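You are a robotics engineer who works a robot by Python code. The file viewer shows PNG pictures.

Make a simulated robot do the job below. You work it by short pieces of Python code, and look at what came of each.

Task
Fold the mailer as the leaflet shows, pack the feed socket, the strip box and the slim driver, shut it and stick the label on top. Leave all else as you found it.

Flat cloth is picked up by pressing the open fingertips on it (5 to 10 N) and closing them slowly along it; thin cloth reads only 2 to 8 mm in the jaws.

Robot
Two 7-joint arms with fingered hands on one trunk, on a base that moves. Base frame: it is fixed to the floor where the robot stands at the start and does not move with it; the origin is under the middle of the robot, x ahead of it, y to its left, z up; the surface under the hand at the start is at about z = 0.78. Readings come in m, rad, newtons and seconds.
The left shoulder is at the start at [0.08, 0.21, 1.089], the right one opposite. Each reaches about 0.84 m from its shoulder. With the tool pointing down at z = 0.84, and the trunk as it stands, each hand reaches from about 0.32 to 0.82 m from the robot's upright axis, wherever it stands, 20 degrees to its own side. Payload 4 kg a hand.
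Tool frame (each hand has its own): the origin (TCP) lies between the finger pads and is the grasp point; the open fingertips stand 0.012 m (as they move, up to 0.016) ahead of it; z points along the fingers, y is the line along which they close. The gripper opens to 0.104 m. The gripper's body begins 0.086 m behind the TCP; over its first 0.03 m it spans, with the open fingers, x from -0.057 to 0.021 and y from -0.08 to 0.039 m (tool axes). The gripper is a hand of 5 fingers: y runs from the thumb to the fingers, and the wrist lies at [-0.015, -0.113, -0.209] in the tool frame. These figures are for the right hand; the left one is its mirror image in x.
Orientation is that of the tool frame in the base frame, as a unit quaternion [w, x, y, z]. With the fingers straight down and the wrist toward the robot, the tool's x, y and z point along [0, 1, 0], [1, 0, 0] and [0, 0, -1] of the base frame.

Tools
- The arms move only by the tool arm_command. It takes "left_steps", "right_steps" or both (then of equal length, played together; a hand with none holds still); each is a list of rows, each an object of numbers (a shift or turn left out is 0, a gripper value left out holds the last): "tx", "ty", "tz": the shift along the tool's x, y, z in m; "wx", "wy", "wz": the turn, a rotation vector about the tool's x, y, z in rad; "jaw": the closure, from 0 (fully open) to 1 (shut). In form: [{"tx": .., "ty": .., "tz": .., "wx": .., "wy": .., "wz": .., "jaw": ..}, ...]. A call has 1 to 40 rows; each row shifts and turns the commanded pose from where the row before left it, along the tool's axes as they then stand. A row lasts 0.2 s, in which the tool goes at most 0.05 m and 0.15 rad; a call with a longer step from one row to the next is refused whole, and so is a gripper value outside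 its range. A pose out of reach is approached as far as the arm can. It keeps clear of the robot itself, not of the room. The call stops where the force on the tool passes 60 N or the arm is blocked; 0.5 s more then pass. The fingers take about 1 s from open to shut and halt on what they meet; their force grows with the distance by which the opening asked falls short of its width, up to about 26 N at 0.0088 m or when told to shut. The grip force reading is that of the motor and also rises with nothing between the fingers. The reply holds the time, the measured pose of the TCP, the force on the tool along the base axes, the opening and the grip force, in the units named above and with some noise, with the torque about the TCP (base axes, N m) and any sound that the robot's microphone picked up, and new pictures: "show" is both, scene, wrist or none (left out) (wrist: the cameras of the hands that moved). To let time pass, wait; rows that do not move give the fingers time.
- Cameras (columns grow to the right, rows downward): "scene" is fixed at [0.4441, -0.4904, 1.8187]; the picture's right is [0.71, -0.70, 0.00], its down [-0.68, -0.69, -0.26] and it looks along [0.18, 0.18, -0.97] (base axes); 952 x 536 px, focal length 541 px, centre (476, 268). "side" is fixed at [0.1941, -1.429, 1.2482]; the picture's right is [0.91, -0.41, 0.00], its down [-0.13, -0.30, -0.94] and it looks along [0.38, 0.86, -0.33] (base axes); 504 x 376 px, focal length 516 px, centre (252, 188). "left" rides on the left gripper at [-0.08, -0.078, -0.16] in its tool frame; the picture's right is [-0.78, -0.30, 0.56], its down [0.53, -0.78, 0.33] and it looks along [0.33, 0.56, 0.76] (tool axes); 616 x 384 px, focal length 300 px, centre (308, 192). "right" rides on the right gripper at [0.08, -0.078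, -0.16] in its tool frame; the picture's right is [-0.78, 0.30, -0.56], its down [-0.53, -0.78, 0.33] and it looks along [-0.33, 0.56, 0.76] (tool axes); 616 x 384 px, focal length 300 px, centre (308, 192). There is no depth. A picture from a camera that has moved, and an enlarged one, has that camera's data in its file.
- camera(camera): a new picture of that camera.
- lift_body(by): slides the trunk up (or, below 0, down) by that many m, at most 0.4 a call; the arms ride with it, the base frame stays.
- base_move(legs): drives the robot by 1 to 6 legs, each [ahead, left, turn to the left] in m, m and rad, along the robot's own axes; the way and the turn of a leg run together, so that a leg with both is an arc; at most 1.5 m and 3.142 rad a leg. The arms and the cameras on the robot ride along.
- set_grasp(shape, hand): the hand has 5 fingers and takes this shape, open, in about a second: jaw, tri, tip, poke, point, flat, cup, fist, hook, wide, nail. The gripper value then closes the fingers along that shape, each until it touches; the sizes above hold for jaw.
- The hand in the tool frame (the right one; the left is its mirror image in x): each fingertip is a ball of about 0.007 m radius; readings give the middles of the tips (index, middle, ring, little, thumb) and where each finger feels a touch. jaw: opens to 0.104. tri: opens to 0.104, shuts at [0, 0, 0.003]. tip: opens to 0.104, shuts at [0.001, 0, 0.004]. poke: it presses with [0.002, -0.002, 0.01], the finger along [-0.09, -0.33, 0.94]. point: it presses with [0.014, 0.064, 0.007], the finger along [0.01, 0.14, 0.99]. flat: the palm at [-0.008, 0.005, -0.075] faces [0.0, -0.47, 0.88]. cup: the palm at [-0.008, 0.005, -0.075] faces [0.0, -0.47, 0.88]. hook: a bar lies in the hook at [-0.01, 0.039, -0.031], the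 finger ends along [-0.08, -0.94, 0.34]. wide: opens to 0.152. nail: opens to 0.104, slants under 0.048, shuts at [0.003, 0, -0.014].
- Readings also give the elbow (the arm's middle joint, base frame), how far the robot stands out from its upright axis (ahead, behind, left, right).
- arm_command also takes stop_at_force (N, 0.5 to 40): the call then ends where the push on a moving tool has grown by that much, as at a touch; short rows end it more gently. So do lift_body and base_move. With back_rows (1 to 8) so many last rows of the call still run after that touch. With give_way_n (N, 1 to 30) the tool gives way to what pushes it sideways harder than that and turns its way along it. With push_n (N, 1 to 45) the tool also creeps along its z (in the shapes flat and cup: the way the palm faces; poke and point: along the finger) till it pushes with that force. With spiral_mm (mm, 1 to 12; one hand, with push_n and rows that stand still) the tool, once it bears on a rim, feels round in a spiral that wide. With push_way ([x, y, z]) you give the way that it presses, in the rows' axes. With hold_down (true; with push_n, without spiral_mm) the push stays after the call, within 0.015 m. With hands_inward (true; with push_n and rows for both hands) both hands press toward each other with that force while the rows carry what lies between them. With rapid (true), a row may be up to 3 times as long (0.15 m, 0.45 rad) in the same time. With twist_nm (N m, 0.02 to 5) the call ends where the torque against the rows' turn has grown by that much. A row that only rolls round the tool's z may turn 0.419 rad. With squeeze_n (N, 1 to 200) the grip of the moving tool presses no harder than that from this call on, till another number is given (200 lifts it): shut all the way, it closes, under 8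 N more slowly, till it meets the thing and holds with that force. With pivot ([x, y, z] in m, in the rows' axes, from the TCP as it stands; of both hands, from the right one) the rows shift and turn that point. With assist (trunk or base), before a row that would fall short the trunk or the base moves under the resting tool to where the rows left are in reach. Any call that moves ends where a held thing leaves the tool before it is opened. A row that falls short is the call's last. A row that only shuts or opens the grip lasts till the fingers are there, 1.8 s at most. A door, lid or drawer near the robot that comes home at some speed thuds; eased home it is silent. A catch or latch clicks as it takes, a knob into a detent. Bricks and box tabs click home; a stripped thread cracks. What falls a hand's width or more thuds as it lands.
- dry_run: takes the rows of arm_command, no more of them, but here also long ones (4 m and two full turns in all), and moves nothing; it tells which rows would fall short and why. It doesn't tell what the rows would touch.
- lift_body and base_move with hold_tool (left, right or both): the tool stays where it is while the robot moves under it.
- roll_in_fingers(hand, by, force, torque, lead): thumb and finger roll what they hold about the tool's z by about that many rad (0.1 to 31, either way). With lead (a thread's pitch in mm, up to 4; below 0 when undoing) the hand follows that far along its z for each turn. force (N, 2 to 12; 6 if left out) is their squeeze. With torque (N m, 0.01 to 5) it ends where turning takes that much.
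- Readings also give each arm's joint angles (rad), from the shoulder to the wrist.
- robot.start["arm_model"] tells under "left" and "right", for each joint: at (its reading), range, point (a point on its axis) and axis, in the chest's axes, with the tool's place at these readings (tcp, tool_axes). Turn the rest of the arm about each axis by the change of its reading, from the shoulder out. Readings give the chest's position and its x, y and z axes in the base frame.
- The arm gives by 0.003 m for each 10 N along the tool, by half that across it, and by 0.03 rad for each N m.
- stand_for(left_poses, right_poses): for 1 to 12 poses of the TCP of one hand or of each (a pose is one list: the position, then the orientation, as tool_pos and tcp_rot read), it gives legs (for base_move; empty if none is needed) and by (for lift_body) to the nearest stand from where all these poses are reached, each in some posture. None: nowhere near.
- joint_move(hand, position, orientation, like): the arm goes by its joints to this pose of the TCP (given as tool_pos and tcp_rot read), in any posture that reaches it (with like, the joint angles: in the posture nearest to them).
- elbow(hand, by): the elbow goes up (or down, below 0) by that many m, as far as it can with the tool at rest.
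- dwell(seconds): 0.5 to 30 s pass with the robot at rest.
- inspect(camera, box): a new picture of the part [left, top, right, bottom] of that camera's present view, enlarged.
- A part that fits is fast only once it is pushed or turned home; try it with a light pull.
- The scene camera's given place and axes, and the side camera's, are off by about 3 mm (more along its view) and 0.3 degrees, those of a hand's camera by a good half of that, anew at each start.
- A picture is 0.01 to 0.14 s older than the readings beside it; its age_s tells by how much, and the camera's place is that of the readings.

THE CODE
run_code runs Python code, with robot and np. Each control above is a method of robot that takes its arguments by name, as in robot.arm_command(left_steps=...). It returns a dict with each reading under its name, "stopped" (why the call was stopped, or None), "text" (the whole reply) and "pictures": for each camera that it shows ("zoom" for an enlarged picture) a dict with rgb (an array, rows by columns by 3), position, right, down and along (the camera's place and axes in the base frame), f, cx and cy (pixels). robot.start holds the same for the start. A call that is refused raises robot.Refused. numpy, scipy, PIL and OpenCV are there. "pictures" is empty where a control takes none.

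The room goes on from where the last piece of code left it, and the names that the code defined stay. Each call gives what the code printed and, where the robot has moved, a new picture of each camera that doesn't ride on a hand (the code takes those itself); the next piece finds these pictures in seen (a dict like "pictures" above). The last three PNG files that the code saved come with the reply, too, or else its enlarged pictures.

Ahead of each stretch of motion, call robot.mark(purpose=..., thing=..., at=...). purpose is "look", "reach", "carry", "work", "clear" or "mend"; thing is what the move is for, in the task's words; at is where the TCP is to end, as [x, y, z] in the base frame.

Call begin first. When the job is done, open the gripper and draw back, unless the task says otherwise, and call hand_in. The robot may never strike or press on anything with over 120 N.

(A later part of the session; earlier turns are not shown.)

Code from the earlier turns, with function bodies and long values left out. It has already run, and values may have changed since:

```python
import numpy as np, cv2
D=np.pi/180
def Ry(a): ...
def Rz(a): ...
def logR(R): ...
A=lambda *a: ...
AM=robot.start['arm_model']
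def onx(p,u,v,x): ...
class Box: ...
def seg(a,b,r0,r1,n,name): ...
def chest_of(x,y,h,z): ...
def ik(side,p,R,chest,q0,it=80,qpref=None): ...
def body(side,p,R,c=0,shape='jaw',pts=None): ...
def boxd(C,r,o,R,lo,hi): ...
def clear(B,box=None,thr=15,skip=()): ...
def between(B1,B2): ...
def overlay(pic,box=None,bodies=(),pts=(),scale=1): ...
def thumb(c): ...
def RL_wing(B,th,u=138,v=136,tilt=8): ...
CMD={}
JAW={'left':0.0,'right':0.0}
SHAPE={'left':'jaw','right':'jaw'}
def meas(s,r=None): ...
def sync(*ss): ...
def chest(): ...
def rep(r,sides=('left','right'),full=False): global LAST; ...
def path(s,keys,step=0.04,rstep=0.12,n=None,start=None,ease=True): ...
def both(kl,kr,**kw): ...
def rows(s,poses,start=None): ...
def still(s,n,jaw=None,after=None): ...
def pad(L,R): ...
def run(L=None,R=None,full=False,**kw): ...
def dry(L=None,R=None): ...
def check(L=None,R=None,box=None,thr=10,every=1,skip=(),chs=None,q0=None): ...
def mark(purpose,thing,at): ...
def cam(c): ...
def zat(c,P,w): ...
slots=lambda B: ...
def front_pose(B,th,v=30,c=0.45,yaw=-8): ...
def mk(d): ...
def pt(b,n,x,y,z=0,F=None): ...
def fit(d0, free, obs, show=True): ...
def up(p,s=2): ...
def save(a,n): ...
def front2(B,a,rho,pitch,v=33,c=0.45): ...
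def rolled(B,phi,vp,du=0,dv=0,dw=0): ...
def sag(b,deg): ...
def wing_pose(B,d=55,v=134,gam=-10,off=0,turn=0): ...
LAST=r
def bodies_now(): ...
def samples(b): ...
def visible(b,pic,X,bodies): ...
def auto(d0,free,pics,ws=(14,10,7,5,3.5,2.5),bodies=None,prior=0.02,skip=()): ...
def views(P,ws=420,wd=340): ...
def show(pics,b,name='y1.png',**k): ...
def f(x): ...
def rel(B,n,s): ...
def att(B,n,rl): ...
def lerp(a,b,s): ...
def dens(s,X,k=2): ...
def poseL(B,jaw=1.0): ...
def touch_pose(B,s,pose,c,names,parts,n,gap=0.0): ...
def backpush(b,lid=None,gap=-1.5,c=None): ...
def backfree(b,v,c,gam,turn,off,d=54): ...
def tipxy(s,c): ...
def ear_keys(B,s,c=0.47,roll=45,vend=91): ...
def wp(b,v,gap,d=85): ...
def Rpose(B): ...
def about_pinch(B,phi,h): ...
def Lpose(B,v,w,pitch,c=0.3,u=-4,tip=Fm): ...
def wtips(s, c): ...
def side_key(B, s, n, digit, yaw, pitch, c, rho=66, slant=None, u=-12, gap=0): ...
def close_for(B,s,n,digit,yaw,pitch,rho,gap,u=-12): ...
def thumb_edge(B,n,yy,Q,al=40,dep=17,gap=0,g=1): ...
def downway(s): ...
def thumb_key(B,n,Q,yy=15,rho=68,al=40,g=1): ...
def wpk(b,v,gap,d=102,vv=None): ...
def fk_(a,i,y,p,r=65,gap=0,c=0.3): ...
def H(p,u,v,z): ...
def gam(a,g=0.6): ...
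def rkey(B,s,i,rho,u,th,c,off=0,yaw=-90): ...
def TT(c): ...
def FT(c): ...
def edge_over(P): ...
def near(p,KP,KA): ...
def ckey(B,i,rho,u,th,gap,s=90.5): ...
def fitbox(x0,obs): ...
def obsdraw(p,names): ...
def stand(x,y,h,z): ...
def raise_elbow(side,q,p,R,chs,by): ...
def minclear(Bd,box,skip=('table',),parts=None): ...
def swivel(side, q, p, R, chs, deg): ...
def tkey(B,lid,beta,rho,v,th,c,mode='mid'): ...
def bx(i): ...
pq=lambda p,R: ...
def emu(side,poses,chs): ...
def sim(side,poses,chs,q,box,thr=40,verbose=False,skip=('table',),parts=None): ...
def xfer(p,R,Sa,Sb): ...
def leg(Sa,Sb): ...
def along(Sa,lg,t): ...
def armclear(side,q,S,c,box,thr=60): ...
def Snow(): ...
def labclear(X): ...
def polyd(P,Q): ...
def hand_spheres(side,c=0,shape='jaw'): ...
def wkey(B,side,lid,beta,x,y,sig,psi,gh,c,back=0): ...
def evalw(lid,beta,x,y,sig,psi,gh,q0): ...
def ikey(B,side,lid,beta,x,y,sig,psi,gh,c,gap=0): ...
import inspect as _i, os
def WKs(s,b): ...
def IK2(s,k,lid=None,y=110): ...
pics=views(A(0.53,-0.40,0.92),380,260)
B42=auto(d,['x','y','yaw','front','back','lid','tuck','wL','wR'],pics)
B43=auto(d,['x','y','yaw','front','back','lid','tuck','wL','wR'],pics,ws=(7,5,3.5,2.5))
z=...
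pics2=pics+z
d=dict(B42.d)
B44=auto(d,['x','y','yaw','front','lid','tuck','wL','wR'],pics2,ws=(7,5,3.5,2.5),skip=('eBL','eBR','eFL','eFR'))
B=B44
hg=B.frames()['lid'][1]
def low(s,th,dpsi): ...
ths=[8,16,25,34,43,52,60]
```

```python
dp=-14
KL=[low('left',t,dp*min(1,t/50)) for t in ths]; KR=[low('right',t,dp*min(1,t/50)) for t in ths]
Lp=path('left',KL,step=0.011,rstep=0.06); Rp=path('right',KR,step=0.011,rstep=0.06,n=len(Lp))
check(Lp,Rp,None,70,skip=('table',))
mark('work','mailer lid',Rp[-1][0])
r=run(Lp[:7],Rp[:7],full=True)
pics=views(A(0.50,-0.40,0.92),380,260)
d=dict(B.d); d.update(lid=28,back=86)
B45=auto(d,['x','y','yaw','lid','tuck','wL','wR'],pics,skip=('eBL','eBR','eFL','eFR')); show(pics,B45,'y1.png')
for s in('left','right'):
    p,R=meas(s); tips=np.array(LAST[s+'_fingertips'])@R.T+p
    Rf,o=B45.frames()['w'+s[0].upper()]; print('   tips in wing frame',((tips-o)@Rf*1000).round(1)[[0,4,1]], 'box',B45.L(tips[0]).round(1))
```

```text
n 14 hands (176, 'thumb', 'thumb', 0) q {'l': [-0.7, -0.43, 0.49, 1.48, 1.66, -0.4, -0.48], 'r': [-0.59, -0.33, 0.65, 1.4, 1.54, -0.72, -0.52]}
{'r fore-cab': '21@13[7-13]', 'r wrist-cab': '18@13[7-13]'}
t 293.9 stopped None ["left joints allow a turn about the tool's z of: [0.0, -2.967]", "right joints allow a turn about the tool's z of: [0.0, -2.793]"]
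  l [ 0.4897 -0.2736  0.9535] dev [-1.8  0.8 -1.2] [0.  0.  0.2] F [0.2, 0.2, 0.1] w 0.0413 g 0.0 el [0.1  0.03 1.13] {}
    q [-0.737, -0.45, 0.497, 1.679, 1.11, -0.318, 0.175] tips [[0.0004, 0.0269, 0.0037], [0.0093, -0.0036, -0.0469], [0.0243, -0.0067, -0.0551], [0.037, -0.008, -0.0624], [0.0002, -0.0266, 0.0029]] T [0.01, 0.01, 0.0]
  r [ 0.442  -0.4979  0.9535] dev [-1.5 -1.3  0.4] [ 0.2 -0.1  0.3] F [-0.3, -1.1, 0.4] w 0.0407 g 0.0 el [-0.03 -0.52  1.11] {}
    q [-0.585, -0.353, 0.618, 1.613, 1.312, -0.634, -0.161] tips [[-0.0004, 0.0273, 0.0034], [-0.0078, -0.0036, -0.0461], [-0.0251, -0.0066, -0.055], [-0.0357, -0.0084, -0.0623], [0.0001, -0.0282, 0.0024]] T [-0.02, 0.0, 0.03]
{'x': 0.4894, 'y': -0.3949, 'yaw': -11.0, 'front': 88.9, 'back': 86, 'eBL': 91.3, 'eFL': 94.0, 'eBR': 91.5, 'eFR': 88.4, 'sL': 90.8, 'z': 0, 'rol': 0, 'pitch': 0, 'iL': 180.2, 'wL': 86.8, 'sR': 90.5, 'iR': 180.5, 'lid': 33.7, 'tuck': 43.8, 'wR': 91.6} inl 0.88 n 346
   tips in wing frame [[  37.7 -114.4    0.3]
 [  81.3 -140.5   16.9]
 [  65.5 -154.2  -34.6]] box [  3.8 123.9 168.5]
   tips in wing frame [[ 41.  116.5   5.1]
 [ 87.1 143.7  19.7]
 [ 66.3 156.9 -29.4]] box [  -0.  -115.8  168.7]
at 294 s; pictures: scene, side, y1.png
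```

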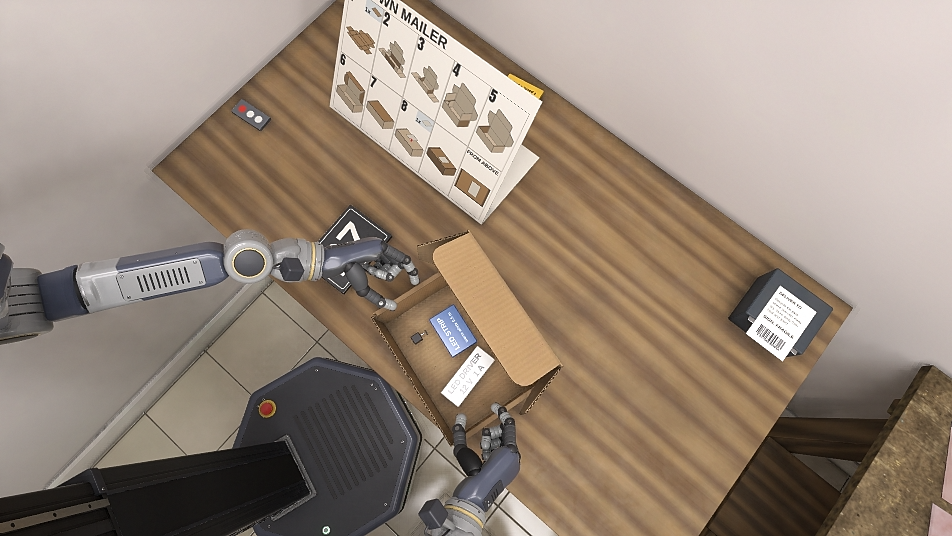

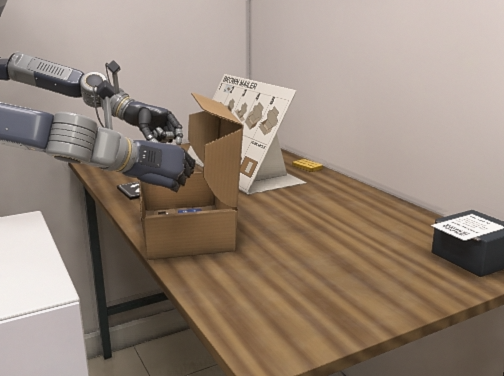

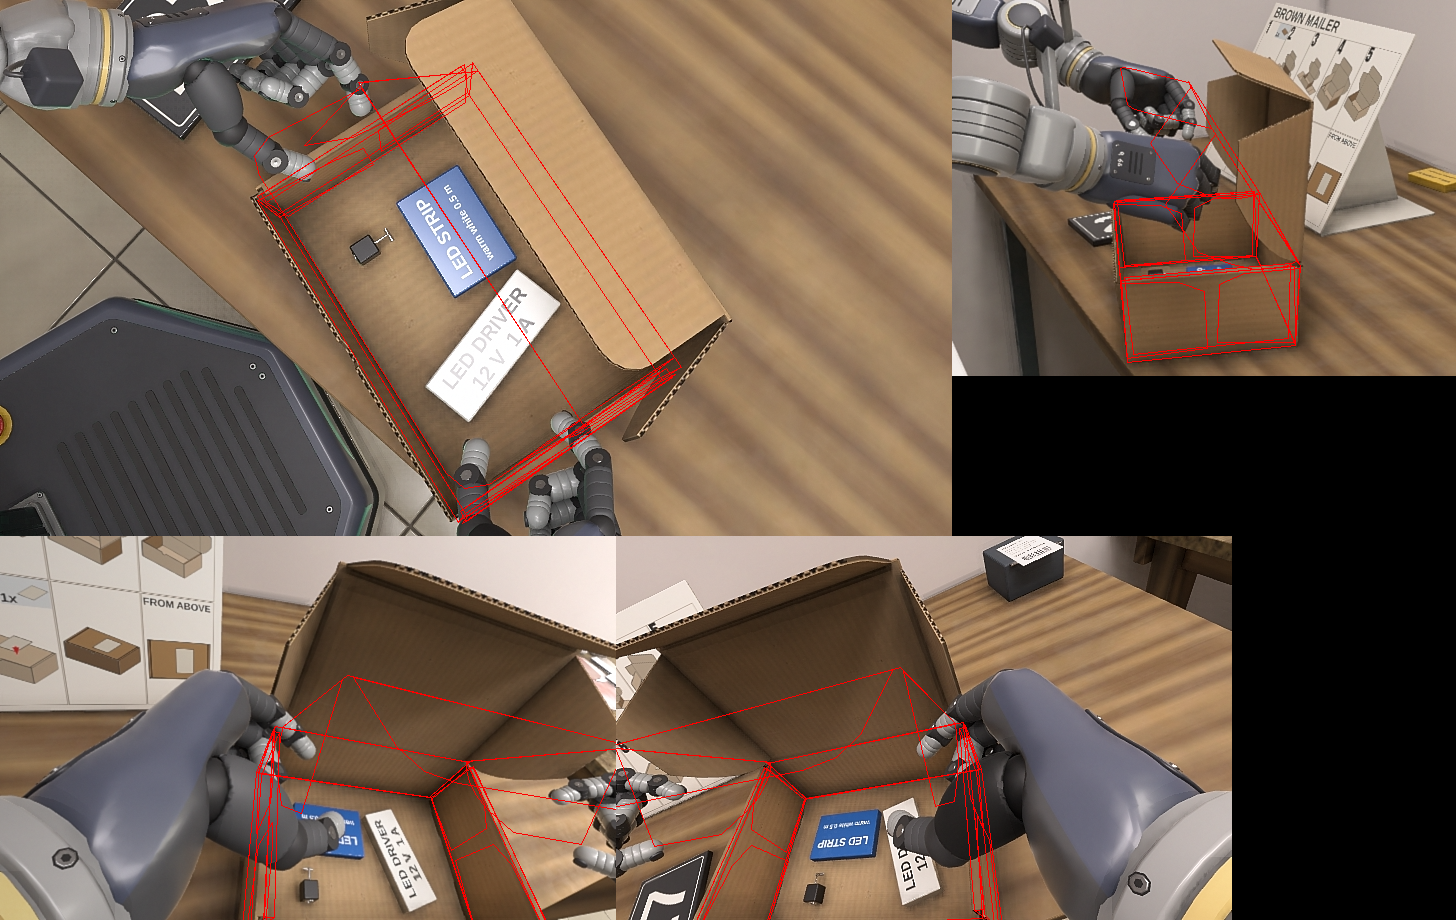

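```python
d=dict(B.d); d.update(lid=-1,back=85,wL=66,wR=68)
pics=views(A(0.53,-0.40,0.92),400,260)
B45=auto(d,['x','y','yaw','front','lid','tuck','wL','wR'],pics,skip=('eBL','eBR','eFL','eFR')); show(pics,B45,'y1.png')
z=[zat('scene',B45.W(85,-125,95),90),zat('side',B45.W(80,-125,95),60),zat('left',B45.W(80,-125,95),102),zat('right',B45.W(80,125,95),102)]
show([dict(p,rgb=gam(p['rgb'])) if False else p for p in z],None,'y2.png')
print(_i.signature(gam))
```

```text
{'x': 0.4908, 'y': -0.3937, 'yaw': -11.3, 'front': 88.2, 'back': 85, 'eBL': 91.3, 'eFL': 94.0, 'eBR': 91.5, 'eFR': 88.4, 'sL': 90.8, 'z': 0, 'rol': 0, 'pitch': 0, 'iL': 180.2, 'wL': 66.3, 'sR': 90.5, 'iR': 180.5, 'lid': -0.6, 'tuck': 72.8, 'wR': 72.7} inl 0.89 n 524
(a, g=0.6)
at 294 s; pictures: y1.png, y2.png
```

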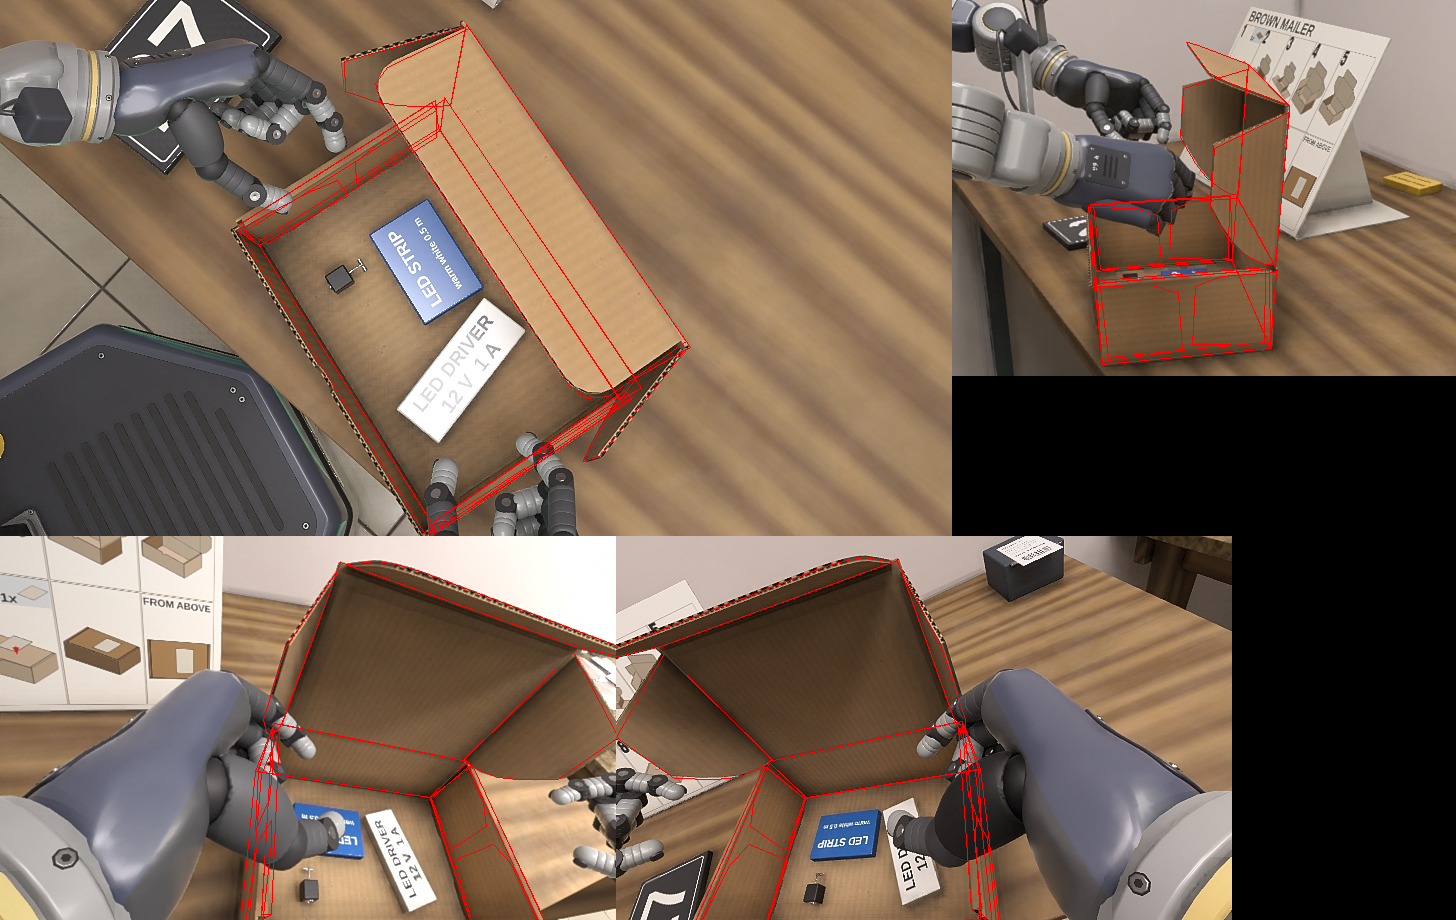

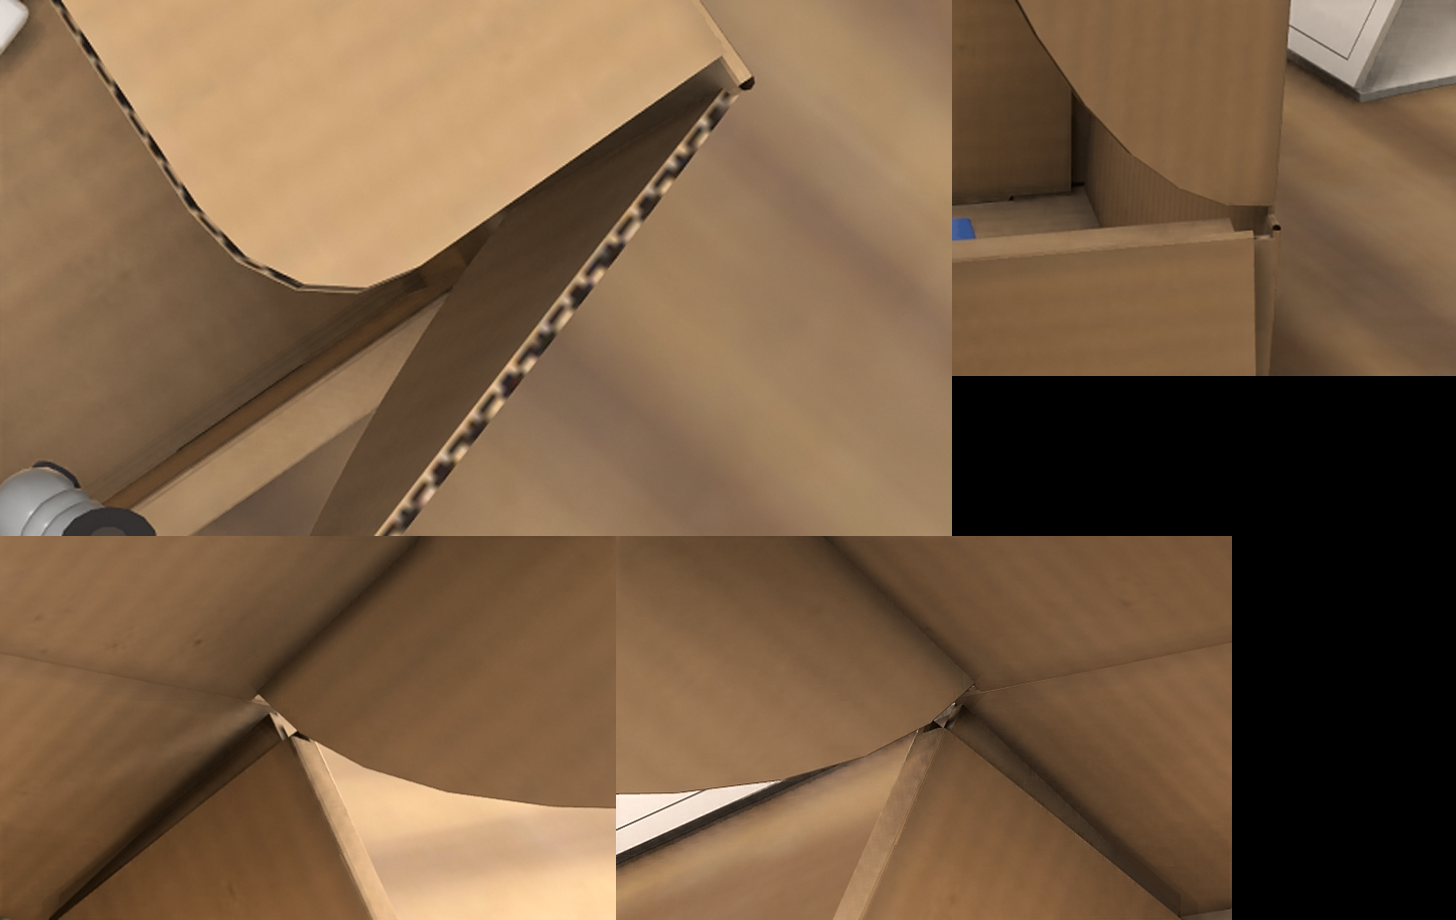

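```python
B=B45
print(np.array(AM['left']['range']).round(2).tolist(),np.array(AM['right']['range']).round(2).tolist())
def Rhand(B,s,sig,psi,gh):
    g=1 if s=='left' else -1
    ty=A(1,0,0); tz=A(0,-g*np.cos(sig*D),-np.sin(sig*D)); return B.R@Ry(-gh)@Rz(g*psi)@np.c_[np.cross(ty,tz),ty,tz]
def tipI(c): return A(0,0.059-0.052*c,0.004)
def tipT(c): return A(0,-0.06+0.052*c,0.003)
def ckey(B,s,lid,yi,vth,sig,psi,gh,c,gap=0,back=None):
    # index ball on the lid's outer face at yi from the hinge; thumb ball centre at |v|=vth
    g=1 if s=='left' else -1; b=B.w(lid=lid,**({} if back is None else {'back':back})); Rf,o=b.frames()['lid']; R=Rhand(B,s,sig,psi,gh)
    dv=(B.R.T@R@(tipT(c)-tipI(c)))[1]*1000
    P=o+Rf@A(yi,g*vth-dv,-(2.5+7+gap))/1000
    return (P-R@tipI(c),R,c)
def info(B,s,k,lid,back=None):
    b=B.w(lid=lid,**({} if back is None else {'back':back})); Rf,o=b.frames()['lid']; p,R,c=k
    T=(p+R@tipT(c)-o)@Rf*1000; I=(p+R@tipI(c)-o)@Rf*1000
    return 'thumb x%.0f y%.0f v%.0f h%.0f idx y%.0f v%.0f'%(T[2],T[0],abs(T[1]),B.L(p+R@tipT(c))[2]-89,I[0],abs(I[1]))
rgs={s:np.array(AM[s]['range']) for s in('left','right')}
for sg in(20,35,50):
  for ps_ in(-12,-20):
    for g0,g1 in((0,0),(10,15),(15,30)):
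        out=[]
        for s in('left','right'):
            q=np.array(LAST[s+'_joint angles']); mg=9; em=0
            ks=[ckey(B,s,-1,122,165,sg,ps_,g0,0.42,6),ckey(B,s,-1,122,125,sg,ps_,g0,0.42,3)]+[ckey(B,s,l,122-45*l/62,126,sg,ps_,g0+(g1-g0)*l/62,0.42) for l in(15,30,45,62)]
            P=path(s,ks,step=0.02,rstep=0.1)
            for i,(p,R,c) in enumerate(P):
                q,e,pts=ik(s,p,R,chest(),q,it=25); em=max(em,e); m=np.minimum(q-rgs[s][:,0],rgs[s][:,1]-q)
                if m.min()<mg: mg=m.min(); mq=(i,int(m.argmin())+1)
            out.append('%s e%.4f m%.2f %s/%d'%(s[0],em,mg,mq,len(P)))
        print(sg,ps_,(g0,g1),out,info(B,s,ks[1],-1),'|',info(B,s,ks[-1],62))
```

```text
[[-1.87, 1.87], [-1.15, 2.16], [-2.57, 2.57], [0.03, 2.57], [-2.86, 2.86], [-2.01, 2.01], [-3.0, 3.0]] [[-1.87, 1.87], [-1.15, 2.16], [-2.57, 2.57], [0.03, 2.57], [-2.86, 2.86], [-2.01, 2.01], [-3.0, 3.0]]
20 -12 (0, 0) ['l e0.0001 m0.38 (7, 6)/17', 'r e0.0001 m0.32 (12, 6)/17'] thumb x61 y115 v125 h119 idx y122 v108 | thumb x30 y139 v126 h49 idx y77 v109
20 -12 (10, 15) ['l e0.0001 m0.40 (7, 6)/17', 'r e0.0002 m0.33 (13, 6)/17'] thumb x58 y102 v125 h106 idx y122 v108 | thumb x45 y126 v126 h30 idx y77 v109
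20 -12 (15, 30) ['l e0.0001 m0.40 (7, 6)/17', 'r e0.0002 m0.32 (14, 6)/17'] thumb x56 y96 v125 h100 idx y122 v108 | thumb x56 y111 v126 h12 idx y77 v109
20 -20 (0, 0) ['l e0.0002 m0.32 (7, 6)/17', 'r e0.0002 m0.26 (13, 6)/18'] thumb x58 y115 v125 h119 idx y122 v98 | thumb x29 y136 v126 h49 idx y77 v99
20 -20 (10, 15) ['l e0.0001 m0.35 (8, 6)/18', 'r e0.0001 m0.27 (8, 4)/18'] thumb x55 y103 v125 h107 idx y122 v98 | thumb x43 y124 v126 h31 idx y77 v99
20 -20 (15, 30) ['l e0.0001 m0.35 (8, 6)/18', 'r e0.0001 m0.23 (8, 4)/18'] thumb x53 y97 v125 h101 idx y122 v98 | thumb x53 y109 v126 h14 idx y77 v99
35 -12 (0, 0) ['l e0.0001 m0.45 (7, 6)/17', 'r e0.0002 m0.39 (7, 6)/17'] thumb x61 y115 v125 h119 idx y122 v109 | thumb x30 y139 v126 h49 idx y77 v110
35 -12 (10, 15) ['l e0.0002 m0.51 (7, 6)/17', 'r e0.0002 m0.43 (7, 6)/17'] thumb x58 y102 v125 h106 idx y122 v109 | thumb x45 y127 v126 h30 idx y77 v110
35 -12 (15, 30) ['l e0.0002 m0.53 (7, 6)/17', 'r e0.0002 m0.44 (7, 6)/17'] thumb x56 y96 v125 h100 idx y122 v109 | thumb x56 y111 v126 h12 idx y77 v110
35 -20 (0, 0) ['l e0.0001 m0.37 (7, 6)/17', 'r e0.0002 m0.32 (11, 6)/17'] thumb x58 y115 v125 h119 idx y122 v98 | thumb x28 y136 v126 h49 idx y77 v99
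35 -20 (10, 15) ['l e0.0001 m0.41 (7, 6)/17', 'r e0.0002 m0.37 (7, 6)/17'] thumb x55 y103 v125 h107 idx y122 v98 | thumb x43 y125 v126 h31 idx y77 v99
35 -20 (15, 30) ['l e0.0002 m0.45 (8, 6)/18', 'r e0.0001 m0.39 (8, 6)/18'] thumb x54 y97 v125 h101 idx y122 v98 | thumb x53 y110 v126 h14 idx y77 v99
50 -12 (0, 0) ['l e0.0001 m0.54 (7, 6)/17', 'r e0.0002 m0.46 (7, 6)/17'] thumb x61 y115 v125 h119 idx y122 v109 | thumb x30 y139 v126 h49 idx y77 v110
50 -12 (10, 15) ['l e0.0001 m0.67 (7, 6)/17', 'r e0.0002 m0.55 (7, 6)/17'] thumb x58 y102 v125 h107 idx y122 v109 | thumb x45 y127 v126 h30 idx y77 v110
50 -12 (15, 30) ['l e0.0001 m0.73 (7, 6)/17', 'r e0.0001 m0.59 (7, 6)/17'] thumb x56 y96 v125 h100 idx y122 v109 | thumb x56 y111 v126 h12 idx y77 v110
50 -20 (0, 0) ['l e0.0002 m0.45 (7, 6)/17', 'r e0.0002 m0.40 (8, 6)/18'] thumb x58 y115 v125 h119 idx y122 v99 | thumb x28 y137 v126 h49 idx y77 v100
50 -20 (10, 15) ['l e0.0001 m0.55 (8, 6)/18', 'r e0.0001 m0.47 (8, 6)/18'] thumb x56 y103 v125 h107 idx y122 v99 | thumb x42 y125 v126 h31 idx y77 v100
50 -20 (15, 30) ['l e0.0002 m0.60 (8, 6)/18', 'r e0.0001 m0.50 (8, 6)/18'] thumb x54 y97 v125 h101 idx y122 v99 | thumb x53 y110 v126 h14 idx y77 v100
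at 294 s; pictures: none, as the robot has not moved
```

```python
_hs0=globals().get('_hs0',hand_spheres)
def hand_spheres(side,c=0,shape='jaw'):
    if shape!='tip': return _hs0(side,c,shape)
    S=[]; tt=A(0,-0.06+0.052*c,0.003); tb=A(0,-0.033,-0.085)
    S+=seg(tt,tt+(tb-tt)*0.25+A(0,-0.004,0),0.008,0.010,4,'thumb')+seg(tt+(tb-tt)*0.25+A(0,-0.004,0),tb,0.011,0.016,7,'thumb')
    tip=A(0,0.059-0.052*c,0.004); m=A(0.012,0.032,-0.07); pip=(tip+m)/2+A(0,0.016,0.002)
    S+=seg(tip,pip,0.0075,0.009,6,'idx')+seg(pip,m,0.009,0.011,4,'idx')
    for x,z in((-0.008,0),(-0.027,-0.006),(-0.044,-0.014)): S+=seg(A(x,0.03,-0.07+z),A(x,0.022,-0.028+z),0.011,0.01,4,'curl')+seg(A(x,0.022,-0.028+z),A(x,-0.003,-0.028+z),0.01,0.009,3,'curl')+[(x,-0.005,-0.047+z,0.008,'curl')]
    for x in(0.008,-0.01,-0.027,-0.044): S+=seg(A(x,0.022,-0.08),A(x*0.6-0.006,-0.04,-0.112),0.013,0.021,5,'palm')
    S+=seg(A(-0.015,-0.062,-0.14),A(-0.015,-0.114,-0.209),0.038,0.046,4,'wrist')
    S+=seg(A(0.02,-0.085,-0.17),A(0.07,-0.085,-0.17),0.01,0.01,4,'cam')+[(0.084,-0.085,-0.17,0.024,'cam')]
    C=np.array([s[:3] for s in S])
    if side=='left': C[:,0]*=-1
    return C,np.array([s[3] for s in S]),[s[4] for s in S]
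def check(L=None,R=None,box=None,thr=10,every=1,skip=(),chs=None,q0=None):
    L,R=pad(L,R); n=len(L or R); chs=chs or chest(); q=q0 or {s:np.array(LAST[s+'_joint angles']) for s in('left','right')}; worst={}; mb=(999,); mg=(9,)
    for i in list(range(0,n,every))+[n-1]:
        Bs=[]; bx=box(i) if callable(box) else box
        for s,X in(('left',L),('right',R)):
            p,Q,j=X[i] if X else (*CMD[s],JAW[s])
            q[s],e,pts=ik(s,p,Q,chs,q[s],it=40); m=np.minimum(q[s]-rgs[s][:,0],rgs[s][:,1]-q[s]); mg=min(mg,(round(m.min(),2),s[0],int(m.argmin())+1,i))
            if e>0.003: worst.setdefault(s[0]+' IK',[]).append((-int(e*1000),i))
            Bd=body(s,p,Q,j,SHAPE[s] if SHAPE[s] in('point','poke','fist','tip') else 'jaw',pts); Bs.append(Bd)
            for k,v in clear(Bd,bx,thr,skip).items(): worst.setdefault(s[0]+' '+k,[]).append((v,i))
        mb=min(mb,between(*Bs)+(i,))
    print('n',n,'hands',mb,'margin',mg,'q',{s[0]:q[s].round(2).tolist() for s in q}); print({k:'%d@%d[%d-%d]'%(*min(v),v[0][1],v[-1][1]) for k,v in worst.items()})
lc=B.a['lid']; CS=0.42
def appr(s):
    g=1 if s=='left' else -1
    return [(B.W(-18,g*160,183),Rhand(B,s,35,8,2),0.55),(B.W(35,g*177,196),Rhand(B,s,35,-7,5),CS),ckey(B,s,lc,122,168,35,-15,8,CS,8)]
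def push(s): return [ckey(B,s,lc,122,145,35,-16,8,CS,7),ckey(B,s,lc,122,121,35,-16,8,CS,4)]
La,Ra=both(appr('left'),appr('right'),step=0.025,rstep=0.1)
check(La,Ra,B,14)
Lb=path('left',push('left'),step=0.009,start=La[-1]); Rb=path('right',push('right'),step=0.009,start=Ra[-1],n=len(Lb))
check(Lb[-1:],Rb[-1:],B.w(wL=99,wR=99),14); print(info(B,'left',Lb[-1],lc),info(B,'right',Rb[-1],lc))
check(Lb[:1],Rb[:1],B,14)
dry(La+Lb,Ra+Rb)
```

```text
n 9 hands (227, 'thumb', 'thumb', 0) margin (np.float64(0.0), 'l', 1, 7) q {'l': [-1.87, -0.73, 1.59, 1.11, 2.09, -0.8, -0.59], 'r': [-0.03, 0.66, 0.98, 0.85, 0.58, -1.63, -0.85]}
{'l idx-wL': '2@3[0-4]', 'r idx-wR': '9@0[0-2]', 'l IK': '-89@8[7-8]', 'l thumb-wL': '10@7[7-8]'}
n 1 hands (183, 'idx', 'idx', 0) margin (np.float64(0.43), 'r', 6, 0) q {'l': [-0.46, 0.51, 1.17, 1.14, 0.69, -1.49, -0.71], 'r': [-0.19, 0.59, 0.98, 0.96, 0.65, -1.58, -0.78]}
{'l curl-lid': '1@0[0-0]', 'l idx-lid': '4@0[0-0]', 'l thumb-wL': '-3@0[0-0]', 'l curl-wL': '0@0[0-0]', 'l idx-wL': '12@0[0-0]', 'r curl-lid': '1@0[0-0]', 'r idx-lid': '3@0[0-0]', 'r thumb-wR': '-3@0[0-0]', 'r curl-wR': '0@0[0-0]', 'r idx-wR': '12@0[0-0]'}
thumb x57 y106 v121 h109 idx y122 v99 thumb x57 y106 v121 h109 idx y122 v99
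n 1 hands (269, 'idx', 'idx', 0) margin (np.float64(0.0), 'l', 1, 0) q {'l': [-1.87, -0.73, 1.59, 1.12, 2.08, -0.79, -0.59], 'r': [-0.04, 0.65, 0.96, 0.86, 0.59, -1.62, -0.84]}
{'l IK': '-93@0[0-0]', 'l thumb-wL': '5@0[0-0]', 'r thumb-wR': '13@0[0-0]'}
DRY left hand would fall short: row 8, 9, 10, 12, 13, 14, 16 (row 8: joint 1 at its end (1 is at the shoulder); short by 0.013 m and 0.035 rad; another posture of the arm reaches the last pose; with assist the robot looks for a place from which the rows are in reach)
left fingertips at the last pose, as now bent (base frame): [[0.618, -0.315, 0.988], [0.609, -0.258, 1.007], [0.615, -0.243, 0.999], [0.62, -0.231, 0.994], [0.571, -0.289, 0.981]]
right fingertips at the last pose, as now bent (base frame): [[0.578, -0.516, 0.989], [0.548, -0.564, 1.009], [0.548, -0.581, 1.0], [0.548, -0.593, 0.996], [0.524, -0.521, 0.982]]
at 294 s; pictures: scene, side
```

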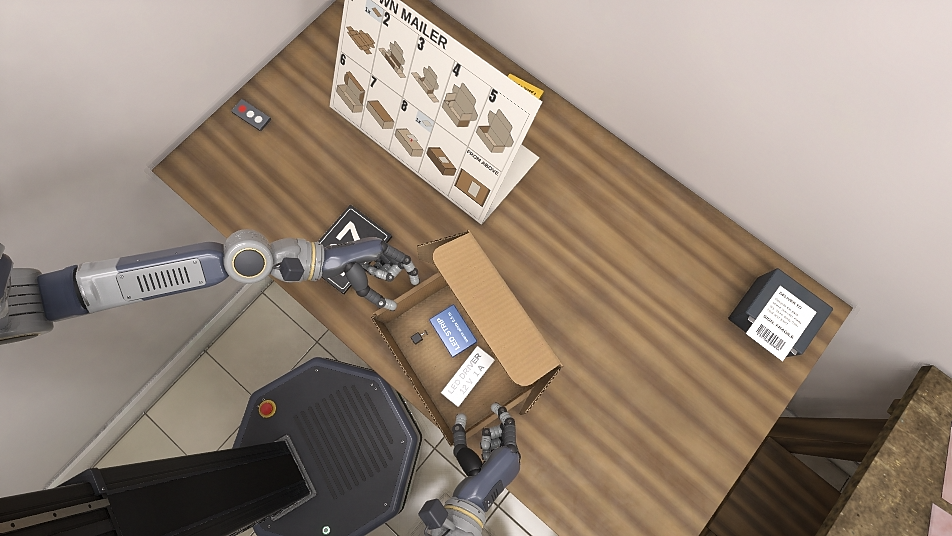

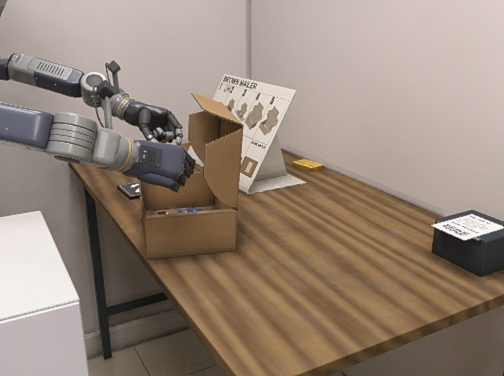

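```python
for sg in(35,45,52):
  for ps_ in(-8,-12,-16):
    k=ckey(B,'right',lc,122,122,sg,ps_,8,CS,4); k2=ckey(B,'right',50,85,125,sg,ps_-4,10,CS,0)
    print(sg,ps_,info(B,'right',k,lc),clear(body('right',*k,'tip'),B.w(wR=99),14),'|',clear(body('right',*k2,'tip'),B.w(wR=96,lid=50),14))
ch=chest()
for s in('left','right'):
    print(s,(np.array(AM[s]['axis'][0])).round(2),'elbow in chest',((np.array(LAST[s+'_elbow'])-ch[1])@ch[0]).round(3),np.round(AM[s]['point'][1],3),LAST[s+'_joint angles'])
```

```text
35 -8 thumb x59 y105 v122 h109 idx y122 v111 {'curl-lid': 10, 'idx-lid': 4, 'thumb-wR': -1, 'curl-wR': 9, 'idx-wR': 9} | {'curl-lid': 10, 'idx-lid': -1, 'thumb-wR': -2, 'curl-wR': 10, 'idx-wR': 9}
35 -12 thumb x58 y105 v122 h109 idx y122 v106 {'curl-lid': 6, 'idx-lid': 4, 'thumb-wR': -1, 'curl-wR': 5, 'idx-wR': 11} | {'curl-lid': 7, 'idx-lid': -1, 'thumb-wR': -2, 'curl-wR': 7, 'idx-wR': 13}
35 -16 thumb x57 y106 v122 h109 idx y122 v100 {'curl-lid': 1, 'idx-lid': 4, 'thumb-wR': -2, 'curl-wR': 1, 'idx-wR': 12} | {'curl-lid': 4, 'idx-lid': -1, 'thumb-wR': -3, 'curl-wR': 3}
45 -8 thumb x59 y105 v122 h109 idx y122 v111 {'curl-lid': 8, 'idx-lid': 4, 'thumb-wR': -1, 'curl-wR': 6, 'idx-wR': 9} | {'curl-lid': 9, 'idx-lid': -1, 'thumb-wR': -2, 'curl-wR': 8, 'idx-wR': 9}
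45 -12 thumb x58 y105 v122 h109 idx y122 v106 {'curl-lid': 3, 'idx-lid': 4, 'idx-tuck': 12, 'thumb-wR': -1, 'curl-wR': 2, 'idx-wR': 8} | {'curl-lid': 6, 'idx-lid': -1, 'thumb-wR': -2, 'curl-wR': 5, 'idx-wR': 13}
45 -16 thumb x57 y106 v122 h109 idx y122 v101 {'curl-lid': -1, 'idx-lid': 4, 'idx-tuck': 9, 'thumb-wR': -2, 'curl-wR': -2, 'idx-wR': 8} | {'curl-lid': 3, 'idx-lid': -1, 'thumb-wR': -3, 'curl-wR': 2}
52 -8 thumb x59 y105 v122 h109 idx y122 v111 {'curl-lid': 6, 'idx-lid': 4, 'idx-tuck': 9, 'thumb-wR': -1, 'curl-wR': 4, 'idx-wR': 6} | {'curl-lid': 7, 'idx-lid': -1, 'thumb-wR': -2, 'curl-wR': 6, 'idx-wR': 9}
52 -12 thumb x58 y105 v122 h109 idx y122 v106 {'curl-lid': 1, 'idx-lid': 4, 'idx-tuck': 7, 'thumb-wR': -1, 'curl-wR': 0, 'idx-wR': 5} | {'curl-lid': 4, 'idx-lid': -1, 'thumb-wR': -2, 'curl-wR': 3, 'idx-wR': 13}
52 -16 thumb x57 y106 v122 h109 idx y122 v101 {'curl-lid': -3, 'idx-lid': 2, 'idx-tuck': 4, 'thumb-wR': -2, 'curl-wR': -4, 'idx-wR': 6} | {'curl-lid': 1, 'idx-lid': -1, 'thumb-wR': -3, 'curl-wR': 1}
left [-0.  0.  1.] elbow in chest [-0.037  0.301 -0.259] [0.077 0.21  0.   ] [-0.737, -0.45, 0.497, 1.679, 1.11, -0.318, 0.175]
right [ 0. -0. -1.] elbow in chest [-0.026 -0.266 -0.277] [ 0.077 -0.21   0.   ] [-0.585, -0.353, 0.618, 1.613, 1.312, -0.634, -0.161]
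at 294 s; pictures: none, as the robot has not moved
```

```python
SG=33; PS=-10
def push(s): return [ckey(B,s,lc,122,145,SG,PS,8,CS,7),ckey(B,s,lc,122,121,SG,PS,8,CS,4)]
def appr(s,k1,k2):
    g=1 if s=='left' else -1
    return [(B.W(k1[0],g*k1[1],k1[2]),Rhand(B,s,k1[3],k1[4],k1[5]),k1[6]),(B.W(k2[0],g*k2[1],k2[2]),Rhand(B,s,k2[3],k2[4],k2[5]),k2[6]),ckey(B,s,lc,122,168,SG,PS,8,CS,8)]
V={'a':((-18,165,180,35,17,0,0.62),(30,178,193,35,12,0,0.6)),
   'b':((-18,168,180,42,8,0,0.62),(30,180,193,40,0,0,0.6)),
   'c':((-15,160,150,35,17,0,0.62),(35,178,165,35,10,0,0.6)),
   'd':((-15,165,175,45,22,0,0.7),(40,175,185,45,18,0,0.7))}
for n,(k1,k2) in V.items():
    La,Ra=both(appr('left',k1,k2),appr('right',k1,k2),step=0.025,rstep=0.1)
    Lb=path('left',push('left'),step=0.009,start=La[-1]); Rb=path('right',push('right'),step=0.009,start=Ra[-1],n=len(Lb))
    print(n); check(La,Ra,B,14)
    print(robot.dry_run(left_steps=rows('left',La+Lb),right_steps=rows('right',Ra+Rb))['text'].split('\n')[0])
```

```text
a
n 10 hands (229, 'thumb', 'thumb', 0) margin (np.float64(0.0), 'l', 1, 8) q {'l': [-1.87, -0.68, 1.6, 1.13, 2.08, -0.76, -0.58], 'r': [-0.05, 0.61, 0.98, 0.9, 0.66, -1.6, -0.79]}
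{'r idx-wR': '11@0[0-0]', 'l idx-wL': '13@3[3-3]', 'l thumb-wL': '10@7[6-9]', 'r thumb-wR': '12@6[6-7]', 'l IK': '-60@9[8-9]'}
left hand would fall short: row 9, 10, 12, 13, 14, 15, 16 (row 9: joint 1 at its end (1 is at the shoulder); short by 0.003 m and 0.017 rad; another posture of the arm reaches the last pose; with assist the robot looks for a place from which the rows are in reach)
b
n 8 hands (234, 'thumb', 'thumb', 0) margin (np.float64(0.0), 'l', 1, 6) q {'l': [-1.87, -0.68, 1.6, 1.13, 2.08, -0.76, -0.58], 'r': [-0.07, 0.63, 1.05, 0.9, 0.61, -1.61, -0.82]}
{'l idx-wL': '11@3[0-3]', 'r idx-wR': '10@0[0-0]', 'l IK': '-60@7[6-7]', 'l thumb-wL': '10@6[6-7]'}
left hand would fall short: row 8, 11, 12, 14 (row 8: joint 1 at its end (1 is at the shoulder); short by 0.016 m and 0.052 rad; another posture of the arm reaches the last pose; with assist the robot looks for a place from which the rows are in reach)
c
n 10 hands (223, 'thumb', 'thumb', 0) margin (np.float64(0.0), 'l', 1, 8) q {'l': [-1.87, -0.68, 1.6, 1.13, 2.08, -0.76, -0.58], 'r': [-0.05, 0.61, 0.98, 0.9, 0.66, -1.6, -0.79]}
{'l idx-wL': '11@0[0-3]', 'r idx-wR': '8@0[0-1]', 'l thumb-wL': '10@9[5-9]', 'r thumb-wR': '13@6[6-6]', 'l IK': '-60@9[8-9]'}
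left hand would fall short: row 9, 10, 13, 14, 15, 16 (row 9: joint 1 at its end (1 is at the shoulder); short by 0.006 m and 0.035 rad; another posture of the arm reaches the last pose; with assist the robot looks for a place from which the rows are in reach)
d
n 12 hands (228, 'thumb', 'thumb', 0) margin (np.float64(0.42), 'r', 6, 11) q {'l': [-0.21, 0.41, 0.92, 1.12, 0.88, -1.46, -0.65], 'r': [-0.02, 0.59, 0.92, 0.9, 0.7, -1.58, -0.78]}
{'r idx-wR': '10@0[0-0]', 'l idx-wL': '11@3[3-3]', 'l thumb-wL': '5@6[4-11]', 'r thumb-wR': '8@6[5-8]'}
every row is in reach
at 294 s; pictures: scene, side
```

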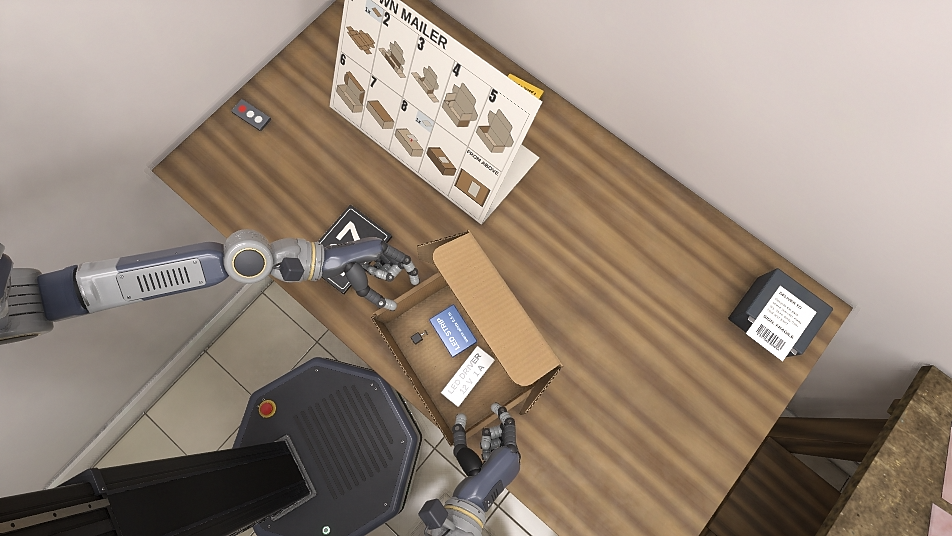

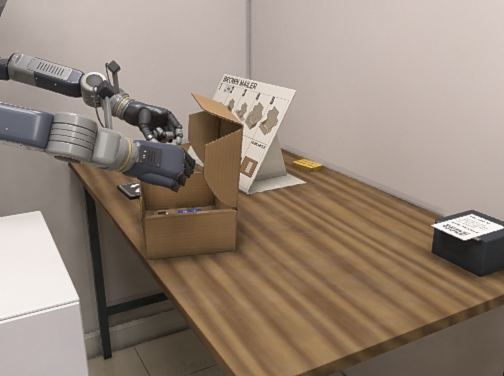

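```python
k1,k2=(-15,167,175,47,24,0,0.7),(44,184,187,47,20,0,0.7)
La,Ra=both(appr('left',k1,k2),appr('right',k1,k2),step=0.03,rstep=0.12)
Lb=path('left',push('left'),step=0.009,start=La[-1]); Rb=path('right',push('right'),step=0.009,start=Ra[-1],n=len(Lb))
check(La,Ra,B,14)
q=sim('left',La+Lb,chest(),np.array(LAST['left_joint angles']),None,verbose=True)
def lower(s,ls):
    out=[]
    for l in ls:
        f=l/62; out.append(ckey(B,s,l,122-42*f,np.interp(l,[0,35,50,62],[121,122,128,135]),SG,PS-np.interp(l,[0,35,62],[0,1,9]),8+2*f,CS,-1.5))
    return out
ls=[5,14,24,34,44,53,62]
Lc=path('left',lower('left',ls),step=0.009,start=Lb[-1]); Rc=path('right',lower('right',ls),step=0.009,start=Rb[-1],n=len(Lc))
for l,k in zip(ls,lower('left',ls)): print(l,info(B,'left',k,l),clear(body('left',*k,'tip'),B.w(wL=np.interp(l,[0,35,55],[99,99,90]),lid=l),8))
print(len(La),len(Lb),len(Lc))
print(robot.dry_run(left_steps=rows('left',La+Lb+Lc),right_steps=rows('right',Ra+Rb+Rc))['text'].split('\n')[0])
check(La+Lb+Lc,Ra+Rb+Rc,None,50,skip=('table',))
```

```text
n 11 hands (229, 'thumb', 'thumb', 0) margin (np.float64(0.43), 'r', 6, 10) q {'l': [-0.18, 0.4, 0.85, 1.12, 0.91, -1.44, -0.63], 'r': [-0.02, 0.59, 0.92, 0.9, 0.71, -1.58, -0.78]}
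{'r idx-wR': '11@0[0-0]', 'l thumb-wL': '10@10[4-10]'}
0 [-0.63 -0.44  0.46  1.72  0.89 -0.38  0.33] el [-0.04  0.29 -0.26] wr [ 0.25  0.24 -0.32]
1 [-0.51 -0.43  0.42  1.77  0.69 -0.45  0.45] el [-0.05  0.27 -0.27] wr [ 0.25  0.24 -0.3 ]
2 [-0.41 -0.39  0.36  1.8   0.49 -0.53  0.56] el [-0.04  0.26 -0.27] wr [ 0.25  0.24 -0.29]
3 [-0.48 -0.28  0.51  1.75  0.59 -0.63  0.43] el [-0.02  0.25 -0.28] wr [ 0.28  0.25 -0.28]
4 [-0.5  -0.16  0.63  1.68  0.65 -0.74  0.28] el [ 0.02  0.23 -0.29] wr [ 0.32  0.27 -0.28]
5 [-0.49 -0.05  0.75  1.6   0.82 -0.87  0.01] el [ 0.04  0.21 -0.3 ] wr [ 0.33  0.29 -0.28]
6 [-0.44  0.07  0.83  1.5   0.91 -1.03 -0.21] el [ 0.08  0.19 -0.3 ] wr [ 0.36  0.31 -0.29]
7 [-0.36  0.18  0.87  1.39  0.93 -1.18 -0.37] el [ 0.11  0.18 -0.3 ] wr [ 0.38  0.32 -0.29]
8 [-0.29  0.28  0.87  1.29  0.92 -1.3  -0.48] el [ 0.14  0.18 -0.29] wr [ 0.39  0.34 -0.3 ]
9 [-0.22  0.35  0.86  1.2   0.92 -1.38 -0.57] el [ 0.16  0.18 -0.29] wr [ 0.41  0.34 -0.31]
10 [-0.18  0.4   0.85  1.12  0.91 -1.44 -0.63] el [ 0.18  0.18 -0.28] wr [ 0.42  0.35 -0.31]
11 [-0.19  0.39  0.85  1.13  0.92 -1.43 -0.62] el [ 0.17  0.18 -0.28] wr [ 0.42  0.34 -0.31]
12 [-0.22  0.38  0.85  1.14  0.93 -1.41 -0.61] el [ 0.17  0.17 -0.28] wr [ 0.42  0.33 -0.31]
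13 [-0.24  0.37  0.84  1.15  0.94 -1.39 -0.6 ] el [ 0.17  0.17 -0.28] wr [ 0.42  0.33 -0.31]
14 [-0.27  0.36  0.84  1.16  0.95 -1.37 -0.59] el [ 0.16  0.17 -0.29] wr [ 0.42  0.32 -0.31]
15 [-0.29  0.35  0.84  1.17  0.96 -1.35 -0.58] el [ 0.16  0.17 -0.29] wr [ 0.42  0.31 -0.31]
16 [-0.32  0.34  0.84  1.18  0.97 -1.33 -0.57] el [ 0.16  0.17 -0.29] wr [ 0.42  0.3  -0.31]
17 [-0.34  0.33  0.84  1.19  0.98 -1.31 -0.56] el [ 0.15  0.17 -0.29] wr [ 0.42  0.3  -0.31]
  n 18 err 0.0002 margin 0.57 (10, 6) q [-0.34  0.33  0.84  1.19  0.98 -1.31 -0.56] el [ 0.25 -0.14  1.1 ] []
5 thumb x65 y109 v121 h107 idx y119 v107 {'curl-lid': 8, 'idx-lid': -2, 'thumb-wL': -1, 'curl-wL': 6, 'idx-wL': 6}
14 thumb x66 y114 v121 h101 idx y113 v107 {'curl-lid': 7, 'idx-lid': -2, 'thumb-wL': -1, 'curl-wL': 6, 'idx-wL': 8}
24 thumb x65 y119 v122 h91 idx y106 v107 {'curl-lid': 7, 'idx-lid': -2, 'thumb-wL': -1, 'curl-wL': 6}
34 thumb x61 y125 v122 h78 idx y99 v107 {'curl-lid': 7, 'idx-lid': -2, 'thumb-wL': -1, 'curl-wL': 6}
44 thumb x55 y129 v126 h64 idx y92 v107 {'idx-lid': -2, 'thumb-wL': -2, 'curl-wL': 8}
53 thumb x48 y131 v130 h51 idx y86 v108 {'idx-lid': -2, 'thumb-wL': -2}
62 thumb x40 y132 v135 h37 idx y80 v110 {'idx-lid': -2, 'thumb-wL': 3, 'idx-wL': 7}
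11 7 16
every row is in reach
n 34 hands (198, 'idx', 'idx', 22) margin (np.float64(0.4), 'r', 6, 33) q {'l': [-0.35, 0.16, 0.87, 1.11, 1.1, -1.4, -0.85], 'r': [-0.12, 0.36, 0.91, 0.93, 0.84, -1.61, -0.99]}
{}
at 294 s; pictures: scene, side
```

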